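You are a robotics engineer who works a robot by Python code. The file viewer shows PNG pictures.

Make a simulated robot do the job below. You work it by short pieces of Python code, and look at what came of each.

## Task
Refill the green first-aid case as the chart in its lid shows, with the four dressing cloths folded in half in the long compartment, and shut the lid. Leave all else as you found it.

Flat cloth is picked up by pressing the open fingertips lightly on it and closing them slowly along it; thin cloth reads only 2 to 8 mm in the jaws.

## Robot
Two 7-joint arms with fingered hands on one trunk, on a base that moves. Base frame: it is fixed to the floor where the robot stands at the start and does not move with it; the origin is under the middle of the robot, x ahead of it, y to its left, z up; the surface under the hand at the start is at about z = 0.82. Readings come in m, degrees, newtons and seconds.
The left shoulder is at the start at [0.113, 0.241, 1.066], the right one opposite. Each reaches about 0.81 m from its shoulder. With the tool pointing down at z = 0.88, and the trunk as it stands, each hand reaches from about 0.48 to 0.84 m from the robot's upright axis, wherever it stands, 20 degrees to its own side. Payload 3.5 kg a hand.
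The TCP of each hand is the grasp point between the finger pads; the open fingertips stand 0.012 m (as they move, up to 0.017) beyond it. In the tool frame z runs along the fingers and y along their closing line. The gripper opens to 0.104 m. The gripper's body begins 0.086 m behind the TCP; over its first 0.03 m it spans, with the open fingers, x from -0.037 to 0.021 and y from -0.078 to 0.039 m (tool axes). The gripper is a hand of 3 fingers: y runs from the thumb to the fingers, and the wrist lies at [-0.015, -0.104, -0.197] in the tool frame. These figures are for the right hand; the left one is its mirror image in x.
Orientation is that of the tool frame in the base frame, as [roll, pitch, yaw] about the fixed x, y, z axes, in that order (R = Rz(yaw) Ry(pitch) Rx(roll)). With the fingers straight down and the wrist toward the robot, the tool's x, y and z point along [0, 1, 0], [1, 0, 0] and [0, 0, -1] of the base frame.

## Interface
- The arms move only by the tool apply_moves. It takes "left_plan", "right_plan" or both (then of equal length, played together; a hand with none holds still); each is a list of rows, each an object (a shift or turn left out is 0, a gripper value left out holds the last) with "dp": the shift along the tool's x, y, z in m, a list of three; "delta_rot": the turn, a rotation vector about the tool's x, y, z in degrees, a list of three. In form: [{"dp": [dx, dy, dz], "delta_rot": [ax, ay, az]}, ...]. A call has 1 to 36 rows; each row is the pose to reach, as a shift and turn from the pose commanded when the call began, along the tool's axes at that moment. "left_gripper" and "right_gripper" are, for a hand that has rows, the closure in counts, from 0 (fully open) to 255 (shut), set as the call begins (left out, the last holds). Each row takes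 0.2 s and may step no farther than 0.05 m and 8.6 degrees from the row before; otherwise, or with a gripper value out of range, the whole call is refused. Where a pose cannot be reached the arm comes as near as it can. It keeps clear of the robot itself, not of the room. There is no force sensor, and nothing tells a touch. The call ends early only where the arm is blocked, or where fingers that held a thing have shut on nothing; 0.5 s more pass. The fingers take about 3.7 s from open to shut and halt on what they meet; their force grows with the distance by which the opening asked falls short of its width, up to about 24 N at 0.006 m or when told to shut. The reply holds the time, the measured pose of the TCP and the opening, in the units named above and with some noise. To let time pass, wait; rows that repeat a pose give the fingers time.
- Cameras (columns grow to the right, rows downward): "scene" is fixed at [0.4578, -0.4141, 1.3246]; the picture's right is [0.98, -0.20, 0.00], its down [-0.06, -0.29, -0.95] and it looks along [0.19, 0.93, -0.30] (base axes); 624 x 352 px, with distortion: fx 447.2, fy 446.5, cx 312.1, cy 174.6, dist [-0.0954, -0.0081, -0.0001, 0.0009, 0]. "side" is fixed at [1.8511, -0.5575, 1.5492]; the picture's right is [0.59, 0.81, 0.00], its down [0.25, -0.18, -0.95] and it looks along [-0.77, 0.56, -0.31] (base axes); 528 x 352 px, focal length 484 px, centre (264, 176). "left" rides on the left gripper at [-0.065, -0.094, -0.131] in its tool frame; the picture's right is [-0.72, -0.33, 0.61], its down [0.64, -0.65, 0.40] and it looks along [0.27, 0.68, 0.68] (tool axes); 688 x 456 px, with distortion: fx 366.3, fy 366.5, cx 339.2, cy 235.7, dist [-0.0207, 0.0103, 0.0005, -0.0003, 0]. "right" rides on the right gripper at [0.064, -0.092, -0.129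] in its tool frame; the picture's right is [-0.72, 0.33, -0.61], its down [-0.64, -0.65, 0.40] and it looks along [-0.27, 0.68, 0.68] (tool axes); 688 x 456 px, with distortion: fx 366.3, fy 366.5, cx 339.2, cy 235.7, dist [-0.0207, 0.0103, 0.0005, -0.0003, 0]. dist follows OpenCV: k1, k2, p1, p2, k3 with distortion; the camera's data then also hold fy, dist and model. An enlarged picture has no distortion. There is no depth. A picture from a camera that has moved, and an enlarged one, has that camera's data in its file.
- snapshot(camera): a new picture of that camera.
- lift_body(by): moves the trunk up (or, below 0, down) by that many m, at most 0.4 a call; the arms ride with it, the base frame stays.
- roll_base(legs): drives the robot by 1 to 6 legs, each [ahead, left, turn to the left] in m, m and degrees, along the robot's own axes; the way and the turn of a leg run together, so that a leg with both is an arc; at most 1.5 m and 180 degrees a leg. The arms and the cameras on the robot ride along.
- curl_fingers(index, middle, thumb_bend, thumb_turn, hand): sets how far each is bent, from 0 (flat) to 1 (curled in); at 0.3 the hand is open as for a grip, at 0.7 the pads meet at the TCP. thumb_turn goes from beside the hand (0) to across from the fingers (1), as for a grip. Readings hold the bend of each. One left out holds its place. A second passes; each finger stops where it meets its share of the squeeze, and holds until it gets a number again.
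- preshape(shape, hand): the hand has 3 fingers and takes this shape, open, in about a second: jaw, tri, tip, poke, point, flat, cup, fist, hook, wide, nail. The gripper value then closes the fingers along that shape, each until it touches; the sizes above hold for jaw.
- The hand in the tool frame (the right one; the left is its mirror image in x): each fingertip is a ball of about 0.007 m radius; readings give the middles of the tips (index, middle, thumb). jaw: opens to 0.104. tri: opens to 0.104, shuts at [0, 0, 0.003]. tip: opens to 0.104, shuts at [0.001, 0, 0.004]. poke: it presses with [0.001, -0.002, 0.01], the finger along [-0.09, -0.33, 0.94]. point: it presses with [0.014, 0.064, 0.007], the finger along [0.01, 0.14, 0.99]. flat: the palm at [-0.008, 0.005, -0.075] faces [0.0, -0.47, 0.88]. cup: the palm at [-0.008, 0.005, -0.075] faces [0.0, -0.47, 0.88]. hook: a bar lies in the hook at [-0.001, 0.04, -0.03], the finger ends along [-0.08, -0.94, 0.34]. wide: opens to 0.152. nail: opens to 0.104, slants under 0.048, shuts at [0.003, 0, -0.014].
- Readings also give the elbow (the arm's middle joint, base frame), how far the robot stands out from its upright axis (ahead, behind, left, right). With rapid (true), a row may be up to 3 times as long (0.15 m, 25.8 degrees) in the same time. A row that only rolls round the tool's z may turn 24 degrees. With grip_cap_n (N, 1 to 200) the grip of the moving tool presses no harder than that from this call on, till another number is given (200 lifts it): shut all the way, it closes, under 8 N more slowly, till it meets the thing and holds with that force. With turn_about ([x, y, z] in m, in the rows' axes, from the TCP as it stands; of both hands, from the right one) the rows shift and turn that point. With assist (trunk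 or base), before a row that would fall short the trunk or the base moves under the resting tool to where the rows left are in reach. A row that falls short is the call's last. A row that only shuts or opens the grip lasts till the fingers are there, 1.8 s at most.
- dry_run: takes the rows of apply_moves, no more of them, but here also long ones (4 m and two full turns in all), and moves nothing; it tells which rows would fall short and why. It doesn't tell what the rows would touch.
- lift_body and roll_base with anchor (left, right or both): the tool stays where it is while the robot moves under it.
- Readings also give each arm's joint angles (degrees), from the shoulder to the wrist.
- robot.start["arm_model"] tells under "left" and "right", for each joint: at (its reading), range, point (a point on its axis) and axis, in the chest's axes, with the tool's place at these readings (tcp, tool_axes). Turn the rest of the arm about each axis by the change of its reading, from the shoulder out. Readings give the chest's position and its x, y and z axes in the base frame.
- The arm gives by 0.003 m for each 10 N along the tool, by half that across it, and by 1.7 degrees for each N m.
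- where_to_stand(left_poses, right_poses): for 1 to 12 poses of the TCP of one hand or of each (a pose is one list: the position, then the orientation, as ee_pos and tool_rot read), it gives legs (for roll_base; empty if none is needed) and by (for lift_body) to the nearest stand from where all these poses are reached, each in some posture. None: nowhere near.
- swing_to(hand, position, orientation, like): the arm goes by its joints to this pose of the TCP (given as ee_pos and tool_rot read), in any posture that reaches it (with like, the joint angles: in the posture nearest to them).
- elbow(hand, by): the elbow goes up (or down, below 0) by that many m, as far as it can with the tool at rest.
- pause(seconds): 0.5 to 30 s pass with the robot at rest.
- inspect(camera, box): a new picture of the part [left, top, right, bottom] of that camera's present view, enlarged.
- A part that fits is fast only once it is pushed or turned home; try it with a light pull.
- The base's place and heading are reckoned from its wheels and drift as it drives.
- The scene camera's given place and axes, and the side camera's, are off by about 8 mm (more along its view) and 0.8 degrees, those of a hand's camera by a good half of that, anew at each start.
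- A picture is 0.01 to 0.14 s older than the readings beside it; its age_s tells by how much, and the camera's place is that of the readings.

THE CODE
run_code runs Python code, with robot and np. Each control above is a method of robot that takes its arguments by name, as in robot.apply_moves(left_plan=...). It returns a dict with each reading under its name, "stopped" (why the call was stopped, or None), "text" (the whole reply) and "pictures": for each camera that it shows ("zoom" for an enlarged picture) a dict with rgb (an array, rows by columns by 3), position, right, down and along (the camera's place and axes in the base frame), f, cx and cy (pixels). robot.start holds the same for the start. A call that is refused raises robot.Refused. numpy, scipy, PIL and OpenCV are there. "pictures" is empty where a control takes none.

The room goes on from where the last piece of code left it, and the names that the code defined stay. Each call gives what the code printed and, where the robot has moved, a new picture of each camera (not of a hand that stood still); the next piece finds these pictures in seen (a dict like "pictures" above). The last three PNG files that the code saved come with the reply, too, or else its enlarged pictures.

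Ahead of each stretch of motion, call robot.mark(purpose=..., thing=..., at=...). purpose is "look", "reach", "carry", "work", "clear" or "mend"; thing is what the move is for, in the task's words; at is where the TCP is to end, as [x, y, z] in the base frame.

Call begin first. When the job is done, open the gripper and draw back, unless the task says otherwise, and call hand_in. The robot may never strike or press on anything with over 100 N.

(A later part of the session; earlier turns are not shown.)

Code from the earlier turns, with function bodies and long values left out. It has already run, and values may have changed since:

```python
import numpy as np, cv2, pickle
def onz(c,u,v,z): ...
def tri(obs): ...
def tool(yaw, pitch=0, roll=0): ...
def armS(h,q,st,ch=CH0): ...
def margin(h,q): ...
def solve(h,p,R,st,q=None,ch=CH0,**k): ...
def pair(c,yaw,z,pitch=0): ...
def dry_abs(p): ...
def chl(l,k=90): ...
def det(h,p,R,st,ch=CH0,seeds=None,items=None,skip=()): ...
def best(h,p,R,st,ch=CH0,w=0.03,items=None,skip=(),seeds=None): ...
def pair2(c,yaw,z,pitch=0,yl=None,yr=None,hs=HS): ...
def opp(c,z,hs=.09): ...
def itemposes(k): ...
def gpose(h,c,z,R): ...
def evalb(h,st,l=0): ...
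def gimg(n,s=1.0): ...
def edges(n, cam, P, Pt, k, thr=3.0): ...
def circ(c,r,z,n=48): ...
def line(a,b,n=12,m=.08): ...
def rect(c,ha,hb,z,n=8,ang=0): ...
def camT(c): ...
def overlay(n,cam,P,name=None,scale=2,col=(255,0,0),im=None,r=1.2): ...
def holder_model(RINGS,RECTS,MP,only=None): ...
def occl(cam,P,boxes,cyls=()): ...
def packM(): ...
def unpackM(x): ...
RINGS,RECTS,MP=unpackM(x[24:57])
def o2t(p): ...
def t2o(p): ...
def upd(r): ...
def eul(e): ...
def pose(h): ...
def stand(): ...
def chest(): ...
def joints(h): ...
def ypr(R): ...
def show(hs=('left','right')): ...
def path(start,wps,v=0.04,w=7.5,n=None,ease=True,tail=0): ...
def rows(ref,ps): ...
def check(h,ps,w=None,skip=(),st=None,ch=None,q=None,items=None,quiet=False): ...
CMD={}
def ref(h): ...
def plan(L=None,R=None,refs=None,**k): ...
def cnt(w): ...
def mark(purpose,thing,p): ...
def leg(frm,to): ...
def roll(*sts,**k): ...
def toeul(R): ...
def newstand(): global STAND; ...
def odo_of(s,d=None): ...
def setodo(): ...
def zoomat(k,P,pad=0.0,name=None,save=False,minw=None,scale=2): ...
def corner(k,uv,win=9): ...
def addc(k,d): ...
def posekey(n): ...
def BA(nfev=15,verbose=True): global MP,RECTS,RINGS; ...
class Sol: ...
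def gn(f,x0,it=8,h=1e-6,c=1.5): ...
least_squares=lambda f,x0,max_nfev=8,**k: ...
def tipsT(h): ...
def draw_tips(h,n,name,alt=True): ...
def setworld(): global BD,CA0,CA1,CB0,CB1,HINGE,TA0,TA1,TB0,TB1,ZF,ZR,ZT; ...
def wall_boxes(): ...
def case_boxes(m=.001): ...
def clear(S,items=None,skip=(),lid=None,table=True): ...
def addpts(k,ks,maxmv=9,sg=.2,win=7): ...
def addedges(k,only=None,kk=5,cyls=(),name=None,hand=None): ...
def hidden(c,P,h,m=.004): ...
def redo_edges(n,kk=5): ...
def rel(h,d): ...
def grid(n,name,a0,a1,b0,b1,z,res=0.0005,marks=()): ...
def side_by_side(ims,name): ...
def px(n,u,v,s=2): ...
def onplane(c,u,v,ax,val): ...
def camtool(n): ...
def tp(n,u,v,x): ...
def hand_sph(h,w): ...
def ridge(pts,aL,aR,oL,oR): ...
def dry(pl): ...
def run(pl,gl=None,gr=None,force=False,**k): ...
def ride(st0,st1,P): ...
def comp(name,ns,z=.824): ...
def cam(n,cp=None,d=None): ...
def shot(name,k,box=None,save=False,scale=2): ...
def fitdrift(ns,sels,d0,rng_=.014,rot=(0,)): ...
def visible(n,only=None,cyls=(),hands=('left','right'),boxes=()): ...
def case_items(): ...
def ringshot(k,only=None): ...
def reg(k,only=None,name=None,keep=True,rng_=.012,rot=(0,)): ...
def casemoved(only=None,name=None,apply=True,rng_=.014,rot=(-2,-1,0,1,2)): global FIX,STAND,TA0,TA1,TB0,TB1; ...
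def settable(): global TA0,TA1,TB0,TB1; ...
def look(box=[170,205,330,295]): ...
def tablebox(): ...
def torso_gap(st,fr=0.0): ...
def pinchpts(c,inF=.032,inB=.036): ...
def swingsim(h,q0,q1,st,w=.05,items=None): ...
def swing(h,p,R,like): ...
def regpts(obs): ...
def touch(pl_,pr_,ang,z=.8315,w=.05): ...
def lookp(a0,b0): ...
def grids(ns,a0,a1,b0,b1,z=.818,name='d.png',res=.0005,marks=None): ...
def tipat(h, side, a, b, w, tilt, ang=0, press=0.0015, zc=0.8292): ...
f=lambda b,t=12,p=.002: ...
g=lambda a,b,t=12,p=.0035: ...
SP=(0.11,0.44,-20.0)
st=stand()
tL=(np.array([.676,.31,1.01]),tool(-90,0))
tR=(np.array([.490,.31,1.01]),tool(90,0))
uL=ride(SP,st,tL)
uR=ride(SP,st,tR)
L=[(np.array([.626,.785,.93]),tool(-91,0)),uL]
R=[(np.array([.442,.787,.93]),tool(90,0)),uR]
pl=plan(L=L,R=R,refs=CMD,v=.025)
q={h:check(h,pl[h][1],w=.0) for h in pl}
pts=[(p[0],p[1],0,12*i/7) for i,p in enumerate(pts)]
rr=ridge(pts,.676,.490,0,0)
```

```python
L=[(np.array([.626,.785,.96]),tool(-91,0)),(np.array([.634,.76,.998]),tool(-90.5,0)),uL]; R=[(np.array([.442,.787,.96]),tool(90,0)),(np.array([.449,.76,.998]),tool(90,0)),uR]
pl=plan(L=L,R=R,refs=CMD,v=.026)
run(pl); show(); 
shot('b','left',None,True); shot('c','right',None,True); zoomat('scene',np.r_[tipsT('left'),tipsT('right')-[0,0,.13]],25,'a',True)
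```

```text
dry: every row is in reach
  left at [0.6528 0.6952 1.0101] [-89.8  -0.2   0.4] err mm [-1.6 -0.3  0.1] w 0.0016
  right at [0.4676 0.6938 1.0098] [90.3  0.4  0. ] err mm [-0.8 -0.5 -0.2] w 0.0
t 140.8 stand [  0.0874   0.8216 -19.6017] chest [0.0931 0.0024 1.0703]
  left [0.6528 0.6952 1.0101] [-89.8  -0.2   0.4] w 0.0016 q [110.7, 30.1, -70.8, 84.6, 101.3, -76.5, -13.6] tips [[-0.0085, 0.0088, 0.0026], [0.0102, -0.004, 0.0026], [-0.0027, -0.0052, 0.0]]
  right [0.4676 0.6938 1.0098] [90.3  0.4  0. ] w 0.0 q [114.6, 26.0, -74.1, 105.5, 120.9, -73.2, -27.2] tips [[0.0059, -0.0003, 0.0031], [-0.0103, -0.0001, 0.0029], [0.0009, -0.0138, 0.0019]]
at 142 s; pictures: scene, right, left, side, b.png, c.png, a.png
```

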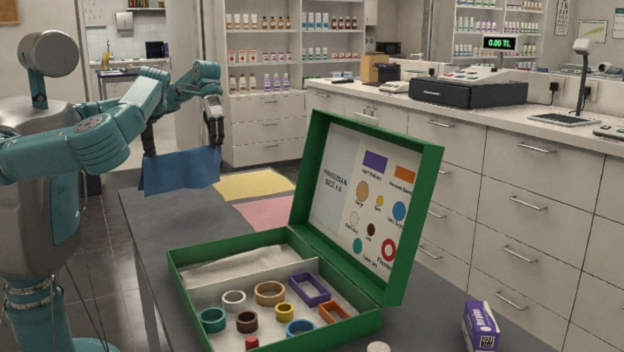

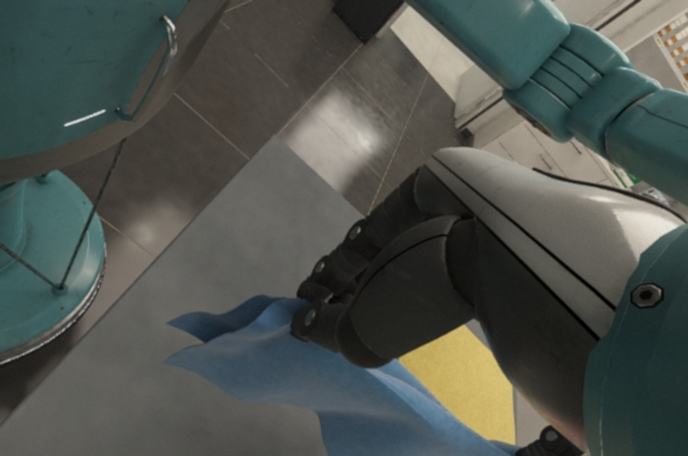

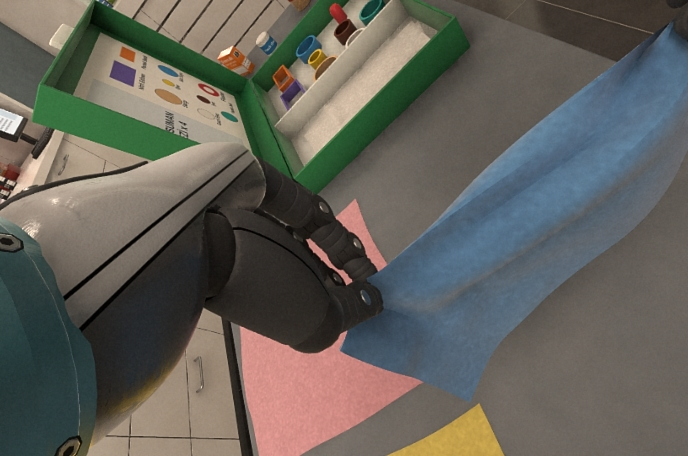

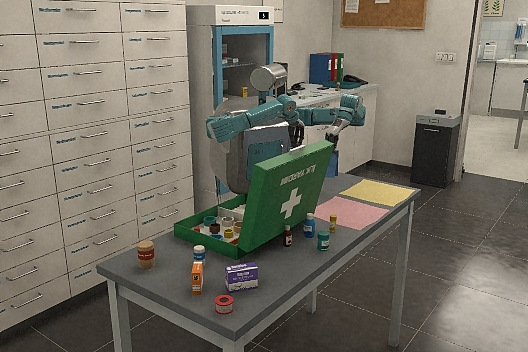

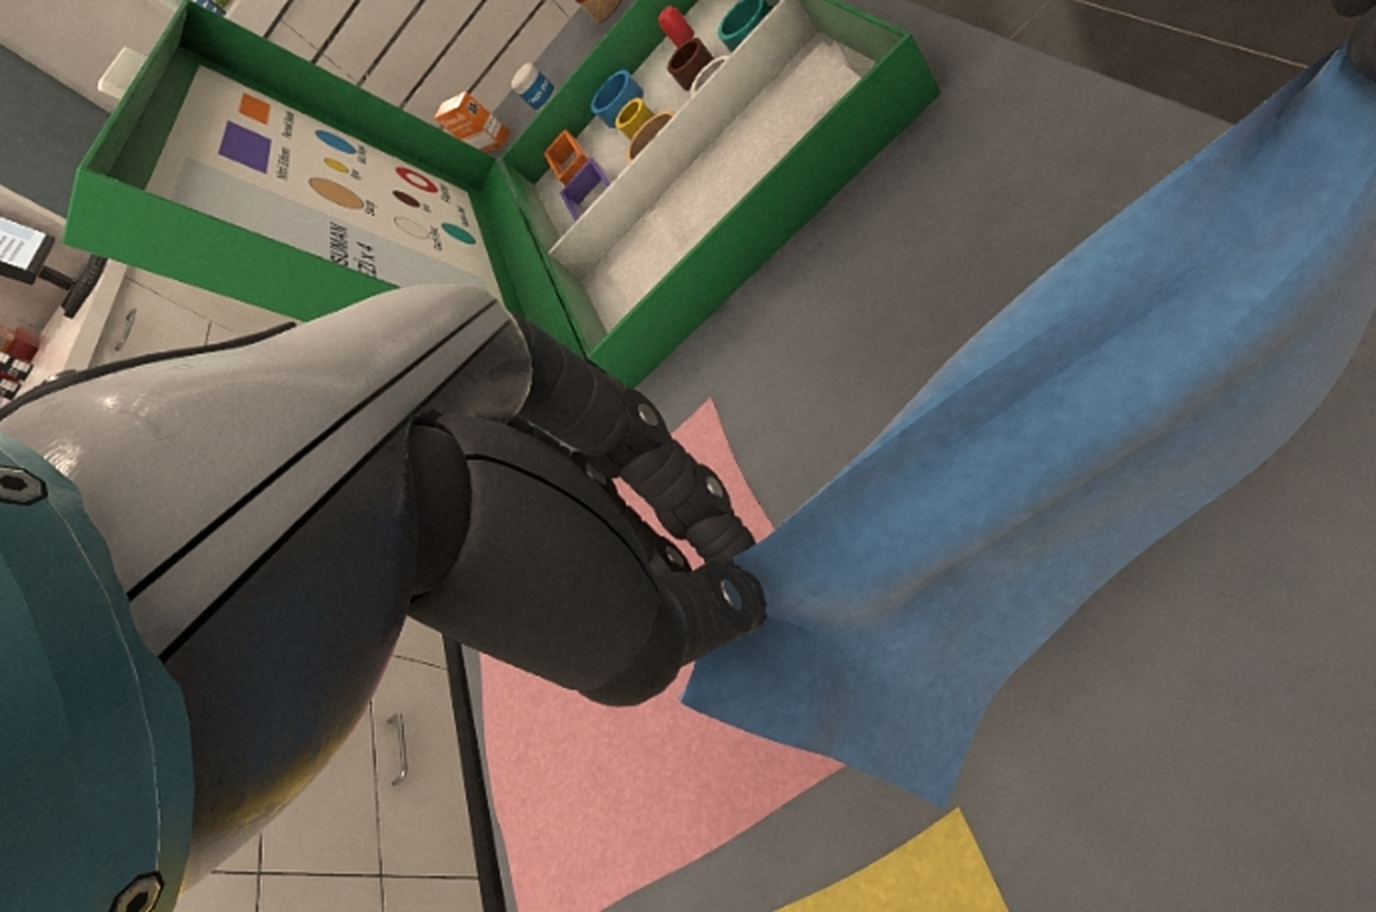

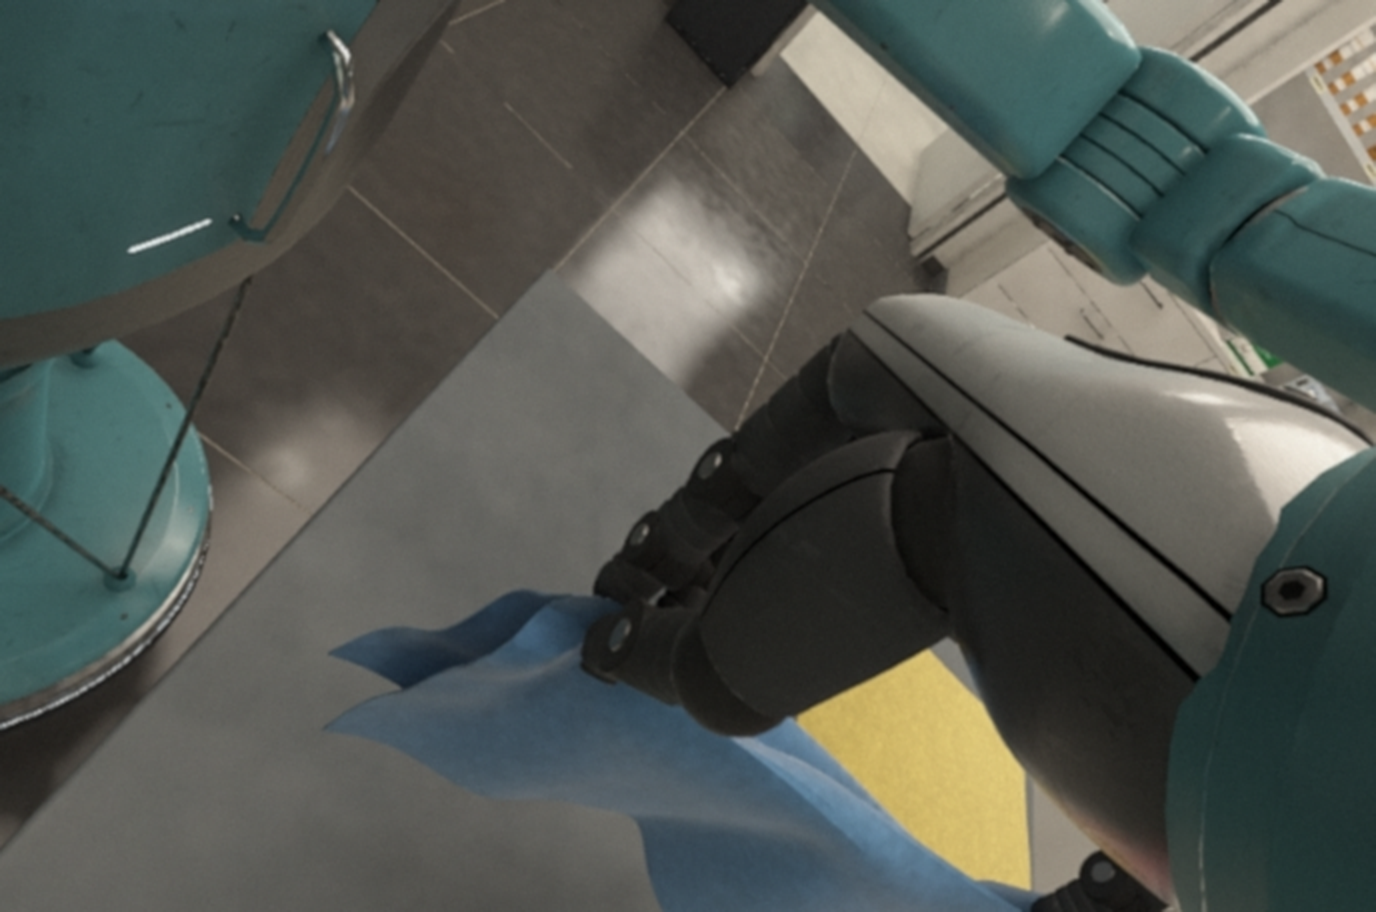

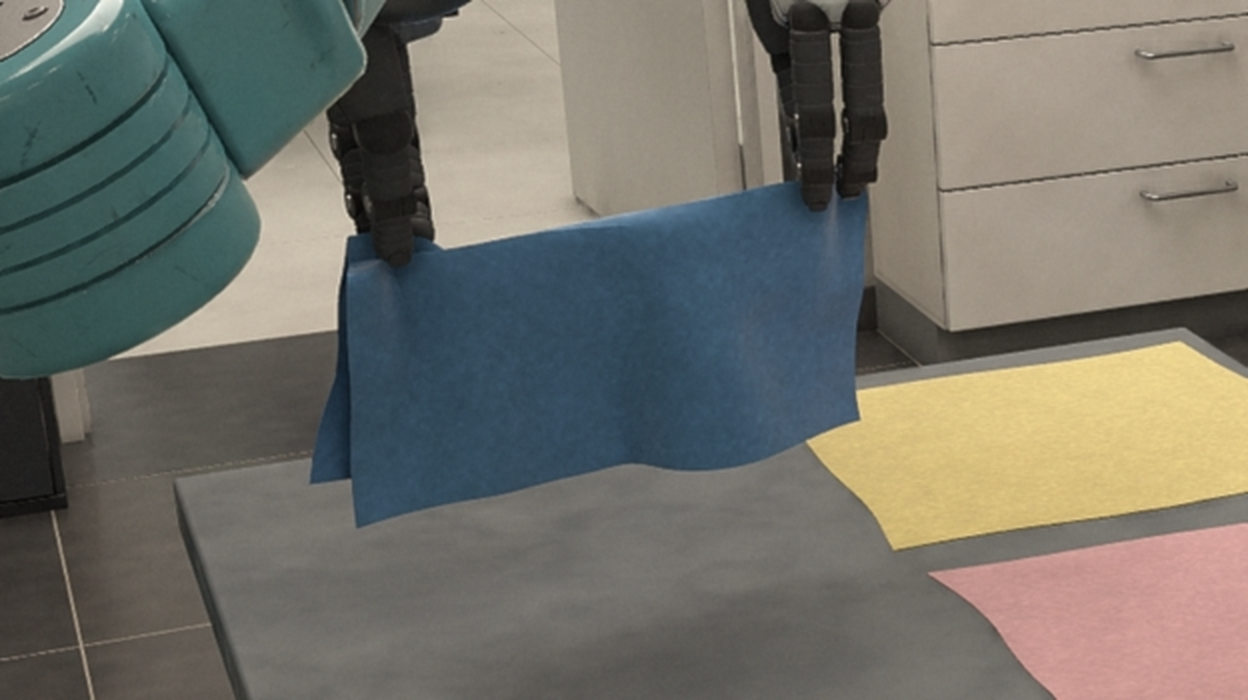

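```python
print(tri([px('a',357,526),px('c',325,728)]),tri([px('a',311,483),px('c',330,653)]))
print(onplane(*px('a',859,420),1,.685), onplane(*px('b',949,806),1,.705), onplane(*px('b',683,703),1,.70))
mark('carry','blue dressing cloth',np.array([.49,.31,1.01]))
roll(SP); newstand(); show()
shot('b','left',None,True); shot('c','right',None,True); shot('a','scene',[140,120,380,300],True)
```

```text
(array([0.4361, 0.6617, 0.8923]), [0.0006, 0.0006]) (array([0.4217, 0.6753, 0.9092]), [0.0005, 0.0005])
[0.6546 0.685  0.8971] [0.6975 0.705  0.7582] [0.6859 0.7    0.9813]
[[0.1505, -0.3514, -0.4]] -> [  0.1086   0.4376 -20.0017]
t 144.5 stand [  0.1086   0.4376 -20.0017] chest [0.0932 0.0028 1.0703]
  left [0.6733 0.3061 1.0102] [-90.4  -0.2   0.4] w 0.0016 q [110.7, 30.1, -70.8, 84.6, 101.3, -76.4, -13.7] tips [[-0.0085, 0.0088, 0.0026], [0.0102, -0.004, 0.0026], [-0.0027, -0.0052, 0.0]]
  right [0.4877 0.3066 1.0097] [89.6  0.3  0. ] w 0.0 q [114.6, 26.0, -74.1, 105.5, 120.9, -73.2, -27.1] tips [[0.0059, -0.0003, 0.0031], [-0.0103, -0.0001, 0.0029], [0.0009, -0.0138, 0.0019]]
at 146 s; pictures: scene, right, left, side, b.png, c.png, a.png
```

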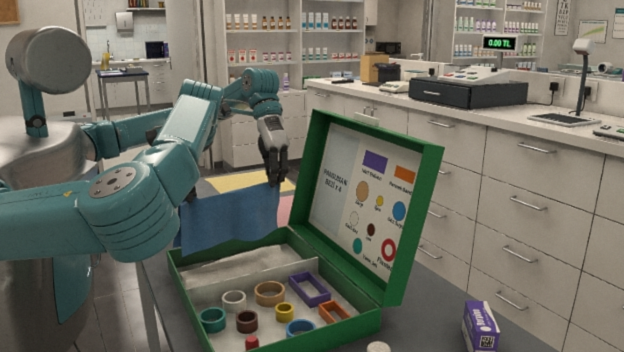

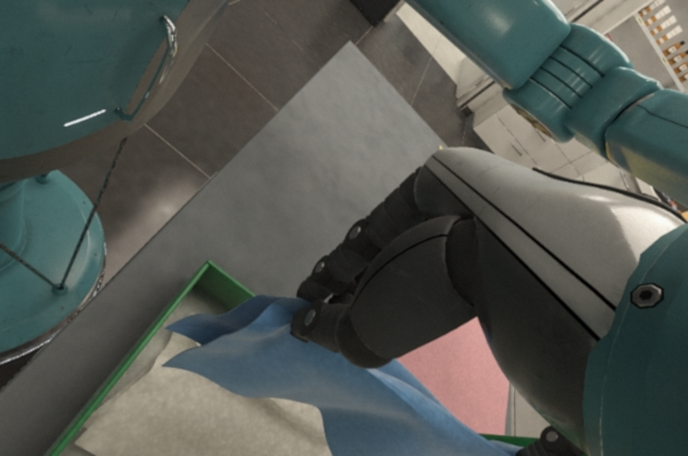

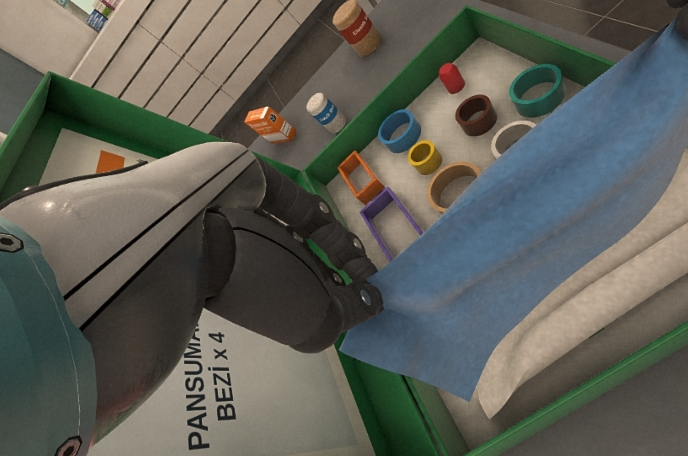

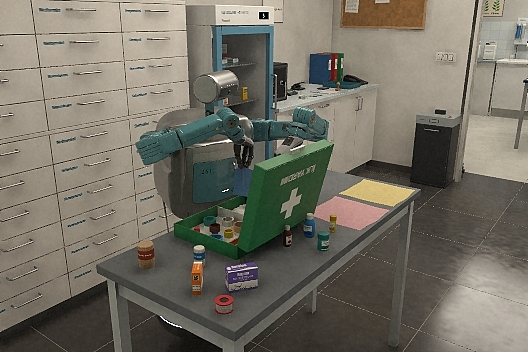

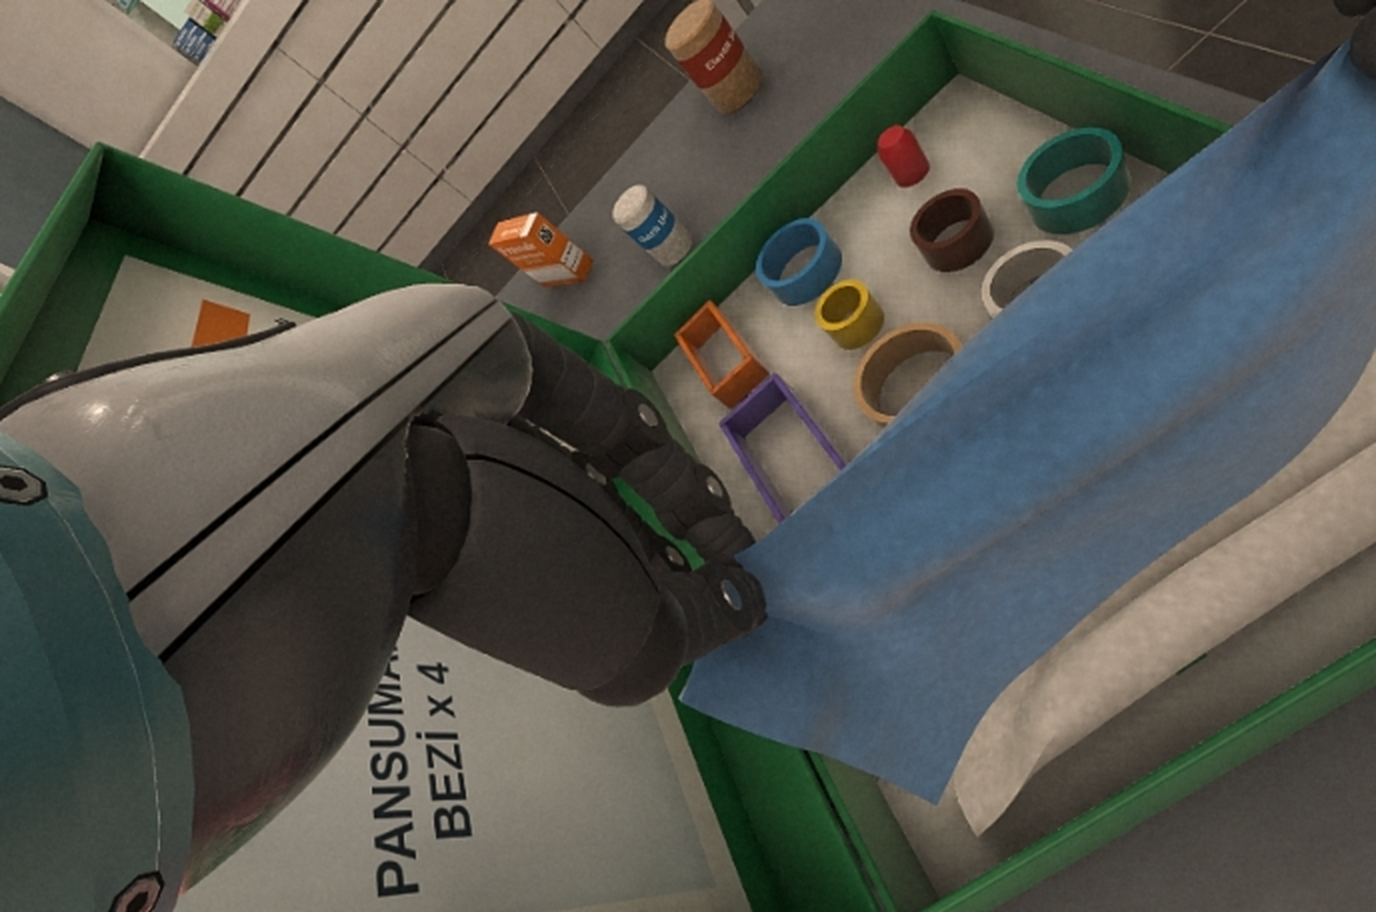

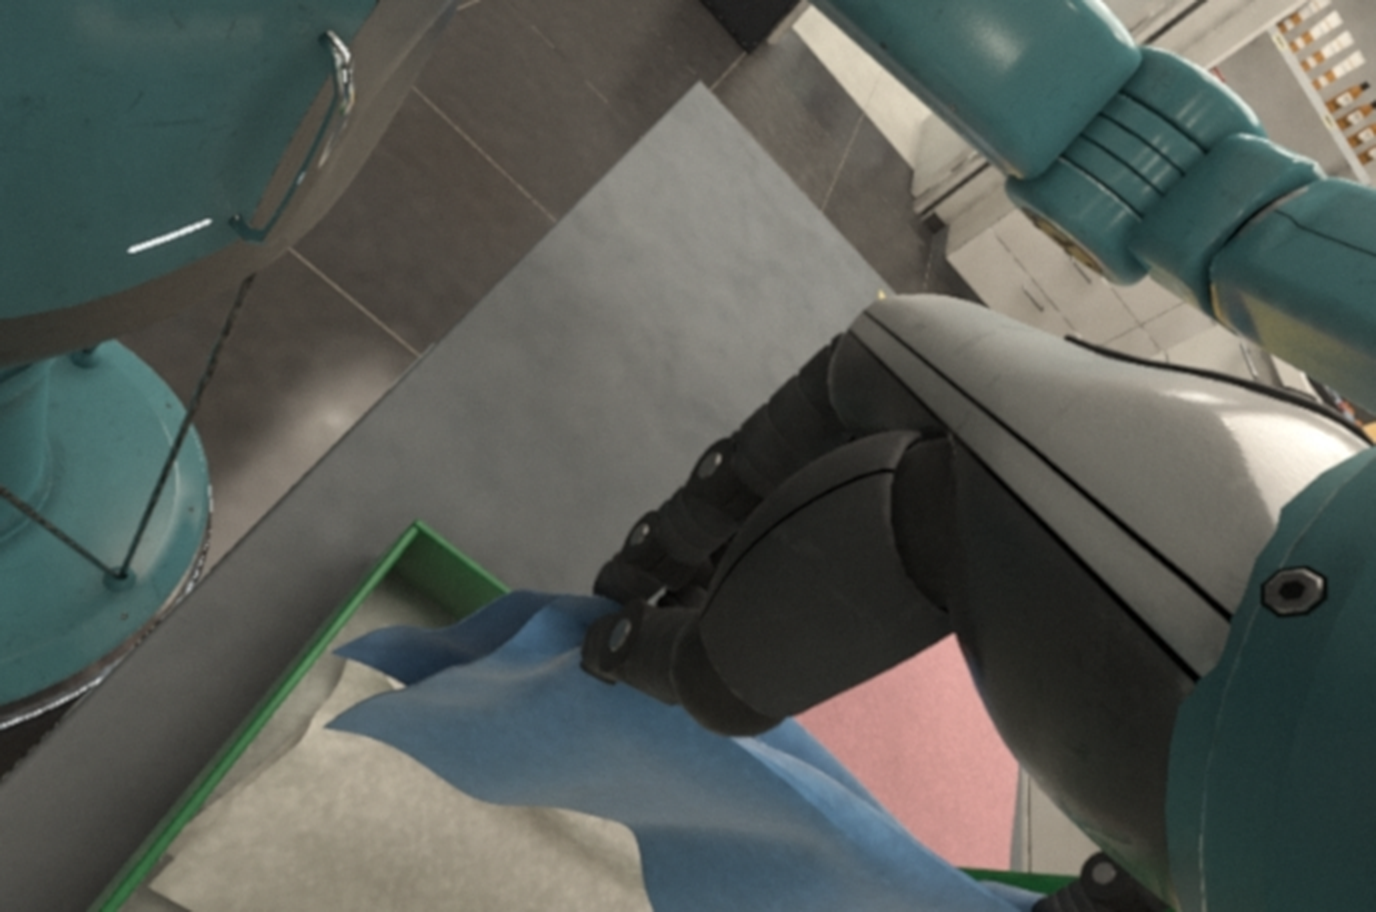

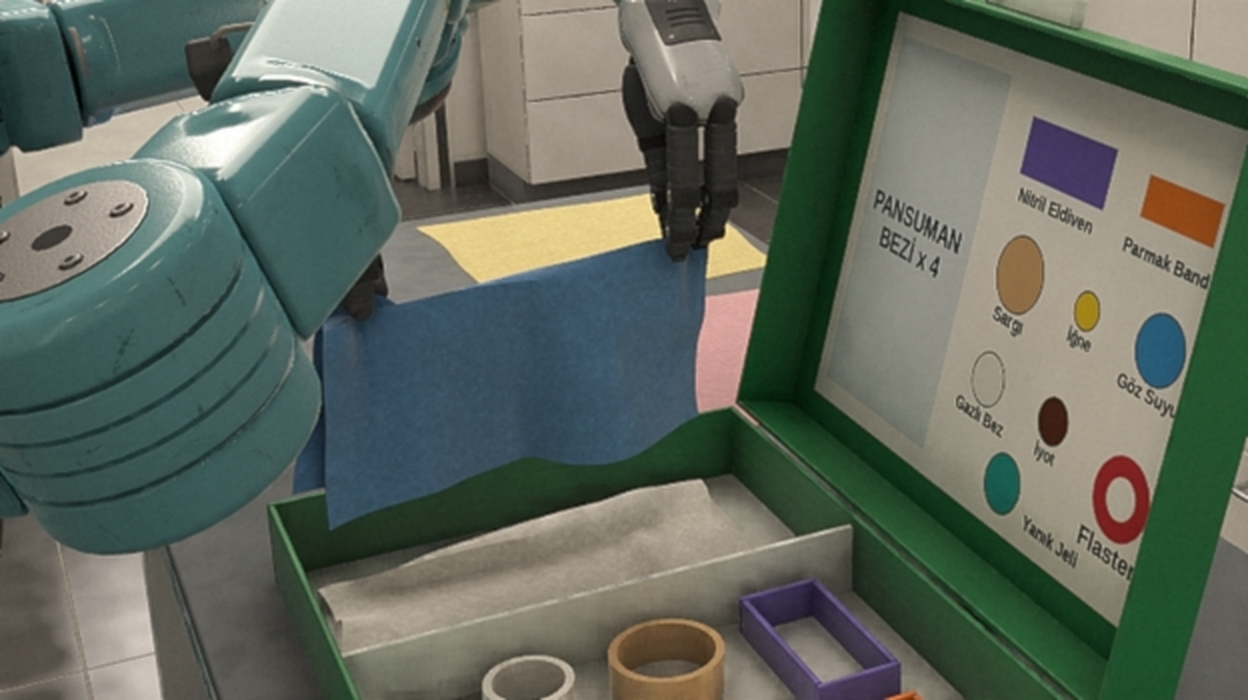

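```python
print(list(RINGS),list(RECTS))
reg('left',name='d.png'); show()
print('near -b layer',tri([px('a',330,528),px('c',327,727)]))
print('near +b layer',tri([px('a',293,492),px('c',333,653)]))
print('far ridge end',tri([px('a',706,250),px('b',683,703)]))
for z in (.885,.9,.915): print('far +b corner',onz(*px('b',937,804),z))
print('far -b corner',[onplane(*px('a',697,413),1,b) for b in(.28,.3,.32)])
print('white', onz(*px('b',980,836),.84), tri([px('b',980,836),px('a',702,479)]))
```

```text
['sargi', 'gauze', 'teal', 'brown', 'yellow', 'blue'] ['purple', 'orange']
p34 left 632 hand shift mm [-1.1  3.5  0. ] deg 0.25 med px 0.15
t 144.5 stand [  0.107    0.4387 -19.7565] chest [0.0932 0.0028 1.0703]
  left [0.6722 0.3096 1.0102] [-90.16  -0.2    0.4 ] w 0.0016 q [110.7, 30.1, -70.8, 84.6, 101.3, -76.4, -13.7] tips [[-0.0085, 0.0088, 0.0026], [0.0102, -0.004, 0.0026], [-0.0027, -0.0052, 0.0]]
  right [0.4866 0.3093 1.0097] [89.84  0.3   0.  ] w 0.0 q [114.6, 26.0, -74.1, 105.5, 120.9, -73.2, -27.1] tips [[0.0059, -0.0003, 0.0031], [-0.0103, -0.0001, 0.0029], [0.0009, -0.0138, 0.0019]]
near -b layer (array([0.456 , 0.277 , 0.8914]), [0.0001, 0.0001])
near +b layer (array([0.4418, 0.2903, 0.9094]), [0.0, 0.0])
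far ridge end (array([0.6933, 0.3225, 0.9936]), [0.0042, 0.0042])
far +b corner [0.6847 0.3457 0.885 ]
far +b corner [0.6804 0.3494 0.9   ]
far +b corner [0.676  0.3531 0.915 ]
far -b corner [array([0.6634, 0.28  , 0.9109]), array([0.6717, 0.3   , 0.901 ]), array([0.6801, 0.32  , 0.8912])]
white [0.6898 0.3515 0.84  ] (array([0.6933, 0.3495, 0.831 ]), [0.0011, 0.0011])
at 146 s; pictures: d.png
```

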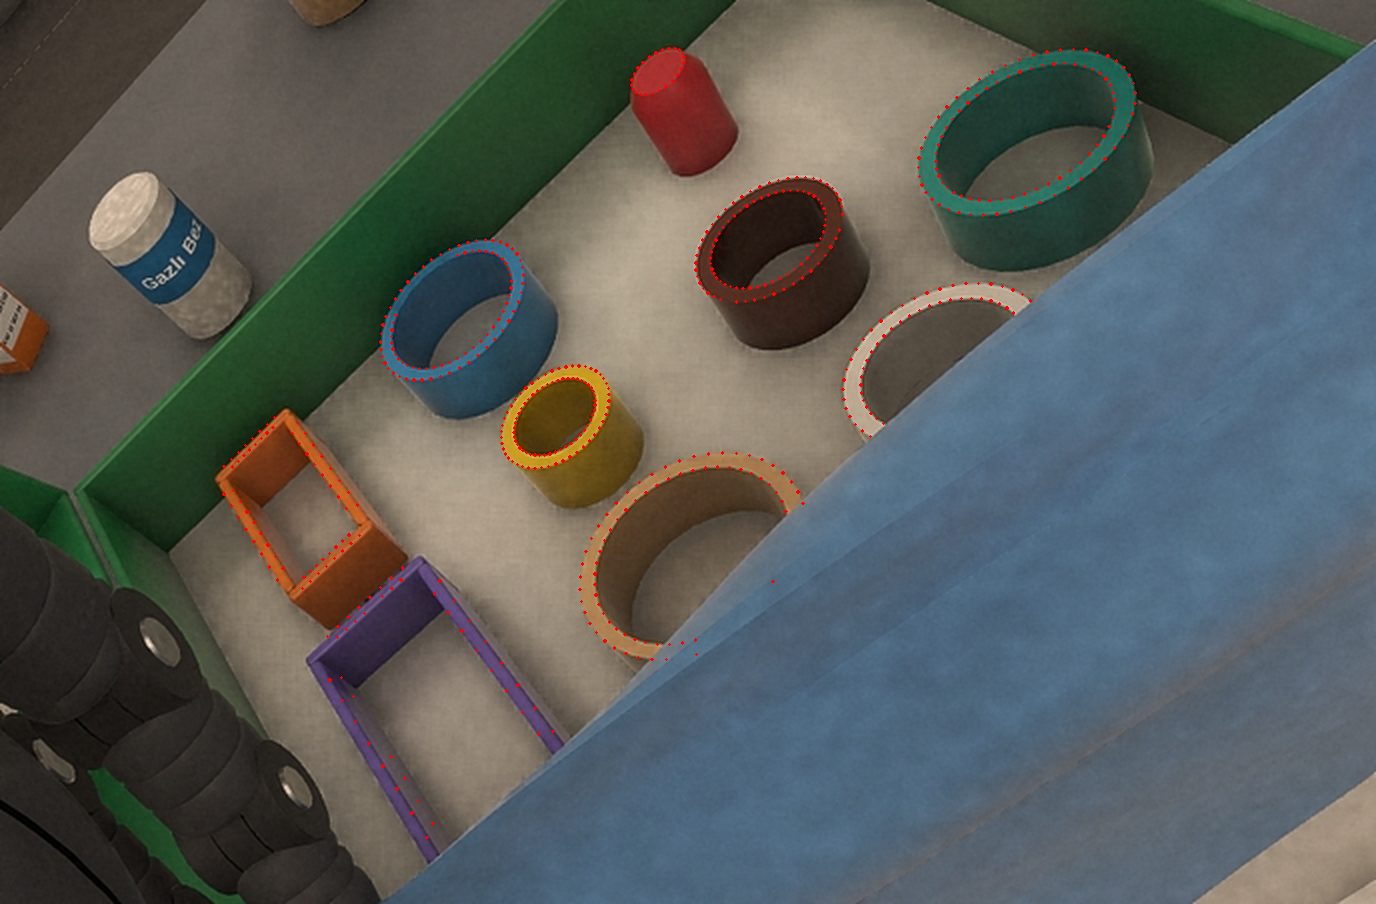

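```python
mark('carry','blue dressing cloth',np.array([.498,.32,.856]))
aL,aR=.684,.498
P=[(.275,.28,.996),(.245,.262,.974),(.218,.238,.958)]
pl=plan(L=[(np.array([aL,p[0],p[2]]),tool(-90)) for p in P],R=[(np.array([aR,p[1],p[2]]),tool(90)) for p in P],v=.016)
for h in pl: check(h,pl[h][1],w=0)
run(pl); look([140,170,320,300])
```

```text
left: n=9 ikerr=0.0000 margin=(37, 8) hand=(0.0448, 'lid', 8) arm=(0.0548, 'lid', 8) self=(0.038, 8) qend=[107.  14. -74.  68.  96. -70. -17.]
  right: n=9 ikerr=0.0000 margin=(38, 5) hand=(0.089, 'case', 8) arm=(0.1834, 'case', 8) self=(0.055, 0) qend=[105.  36. -73. 106. 118. -77. -38.]
  dry: every row is in reach
  left at [0.6837 0.2178 0.9576] [-90.26   0.2    0.1 ] err mm [-0.3 -0.2 -0.4] w 0.0016
  right at [0.4982 0.2382 0.9584] [89.94 -0.1   0.2 ] err mm [0.2 0.2 0.4] w 0.0
at 149 s; pictures: scene, right, left, side, b.png, a.png, d.png
```

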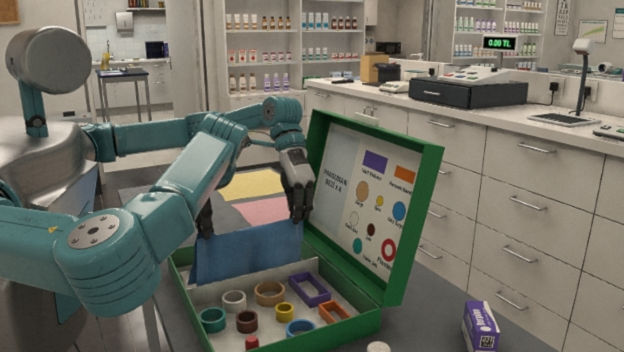

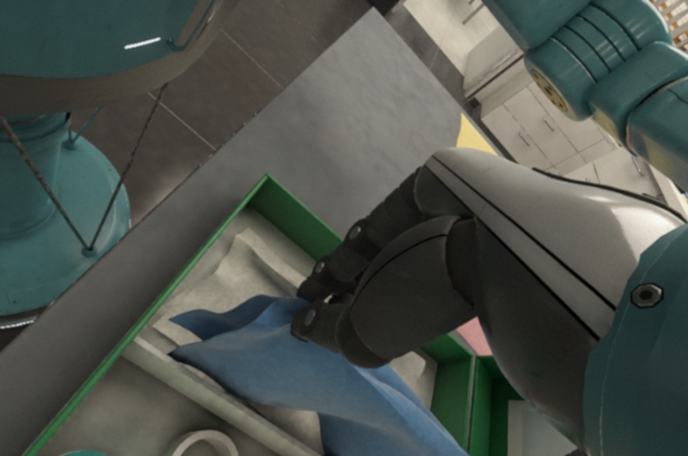

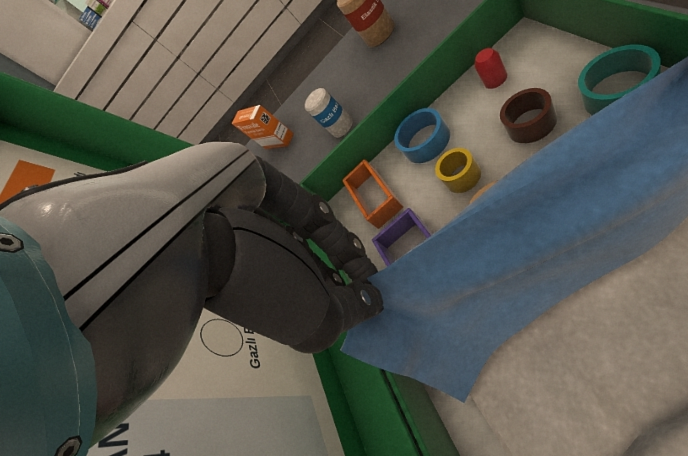

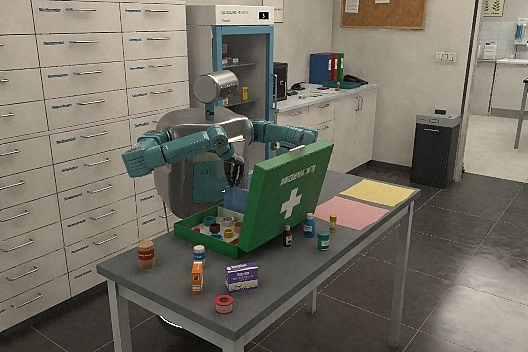

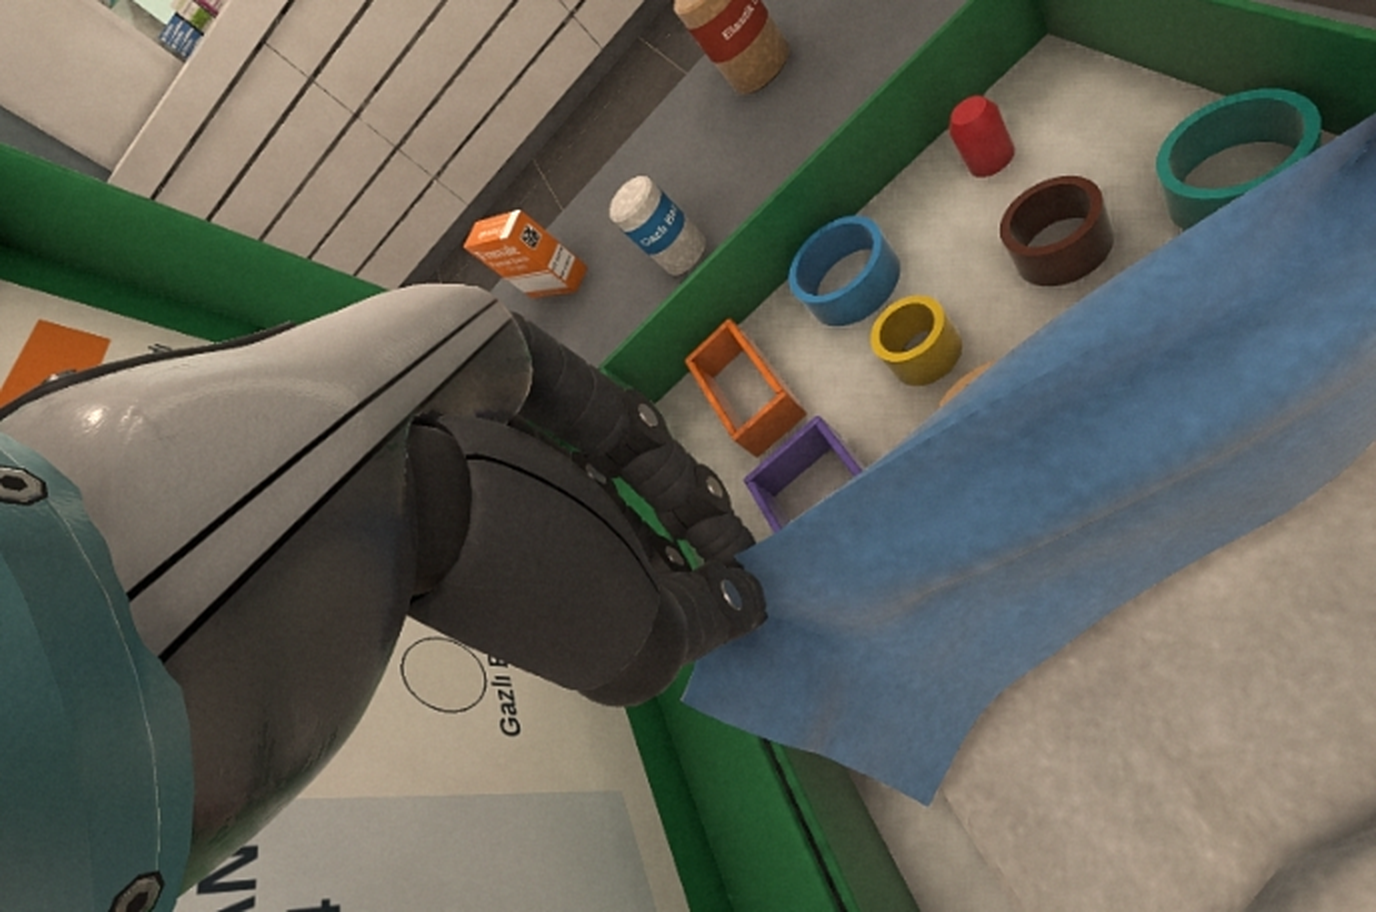

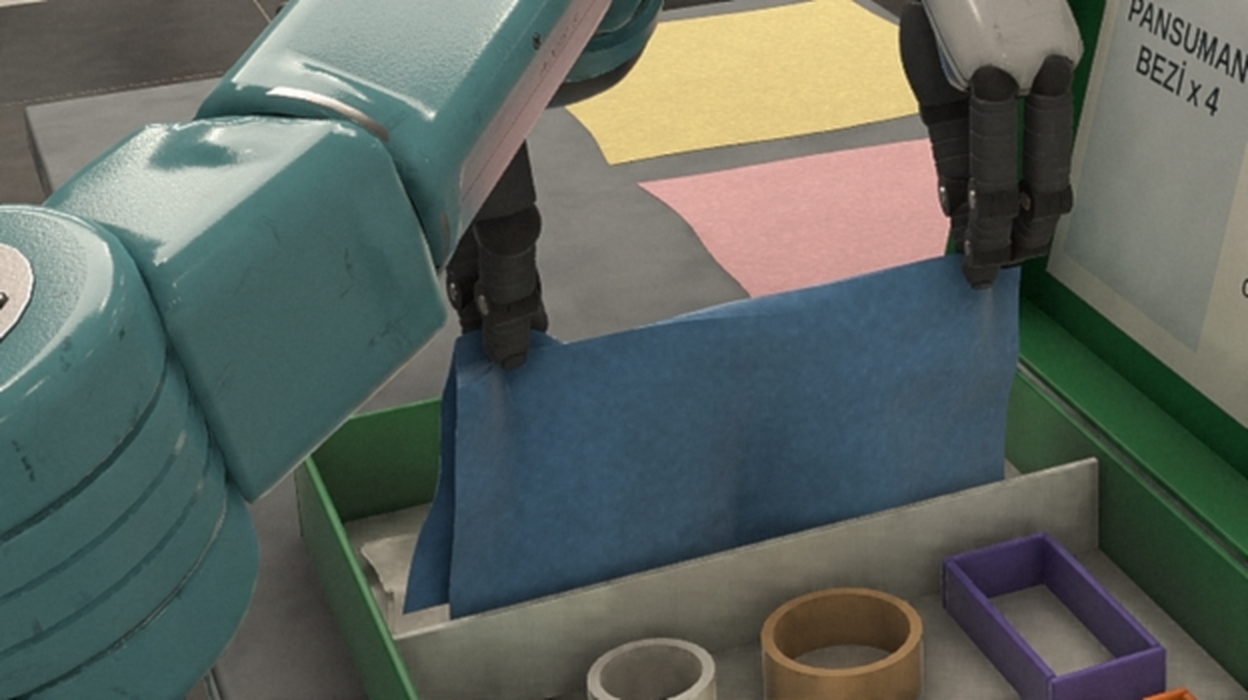

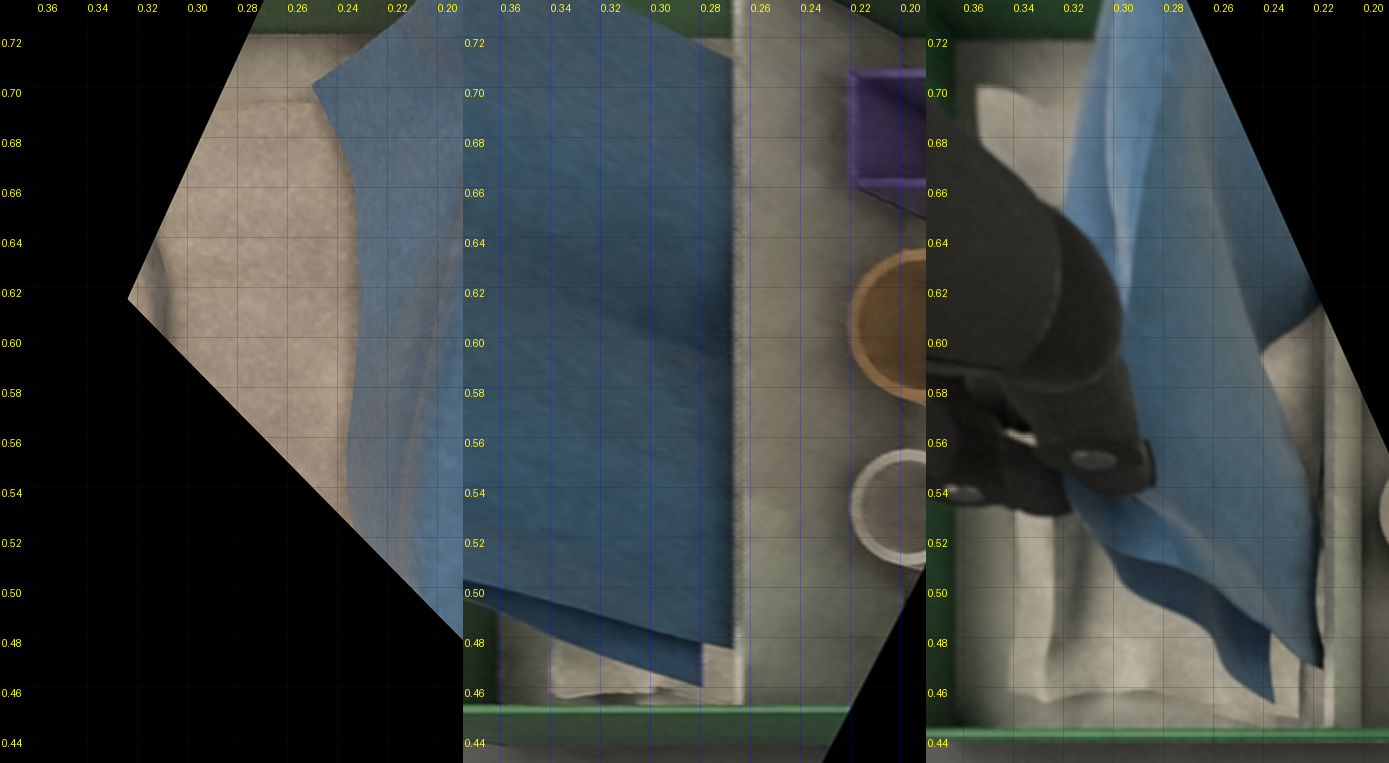

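```python
P=[(.222,.238,.943),(.238,.247,.927),(.265,.270,.906),(.295,.299,.883),(.315,.319,.866),(.324,.328,.857)]
pl=plan(L=[(np.array([aL,p[0],p[2]]),tool(-90)) for p in P],R=[(np.array([aR,p[1],p[2]]),tool(90,12*(i+1)/6)) for i,p in enumerate(P)],refs=CMD,v=.016)
for h in pl: check(h,pl[h][1],w=0)
run(pl); look([150,190,320,300])
```

```text
left: n=11 ikerr=0.0000 margin=(38, 0) hand=(0.0131, 'case', 10) arm=(0.041, 'lid', 5) self=(0.039, 0) qend=[ 93.  36. -74.  90.  92. -63. -19.]
  right: n=11 ikerr=0.0000 margin=(35, 3) hand=(0.0129, 'case', 10) arm=(0.0937, 'case', 10) self=(0.064, 9) qend=[ 89.  29. -78. 109. 107. -58. -39.]
  dry: every row is in reach
  left at [0.6842 0.3236 0.8573] [-90.16   0.2    0.1 ] err mm [ 0.2 -0.4  0.3] w 0.0016
  right at [0.4985 0.3281 0.8574] [89.94 11.9   0.1 ] err mm [0.5 0.1 0.4] w 0.0
at 152 s; pictures: scene, right, left, side, b.png, a.png, d.png
```

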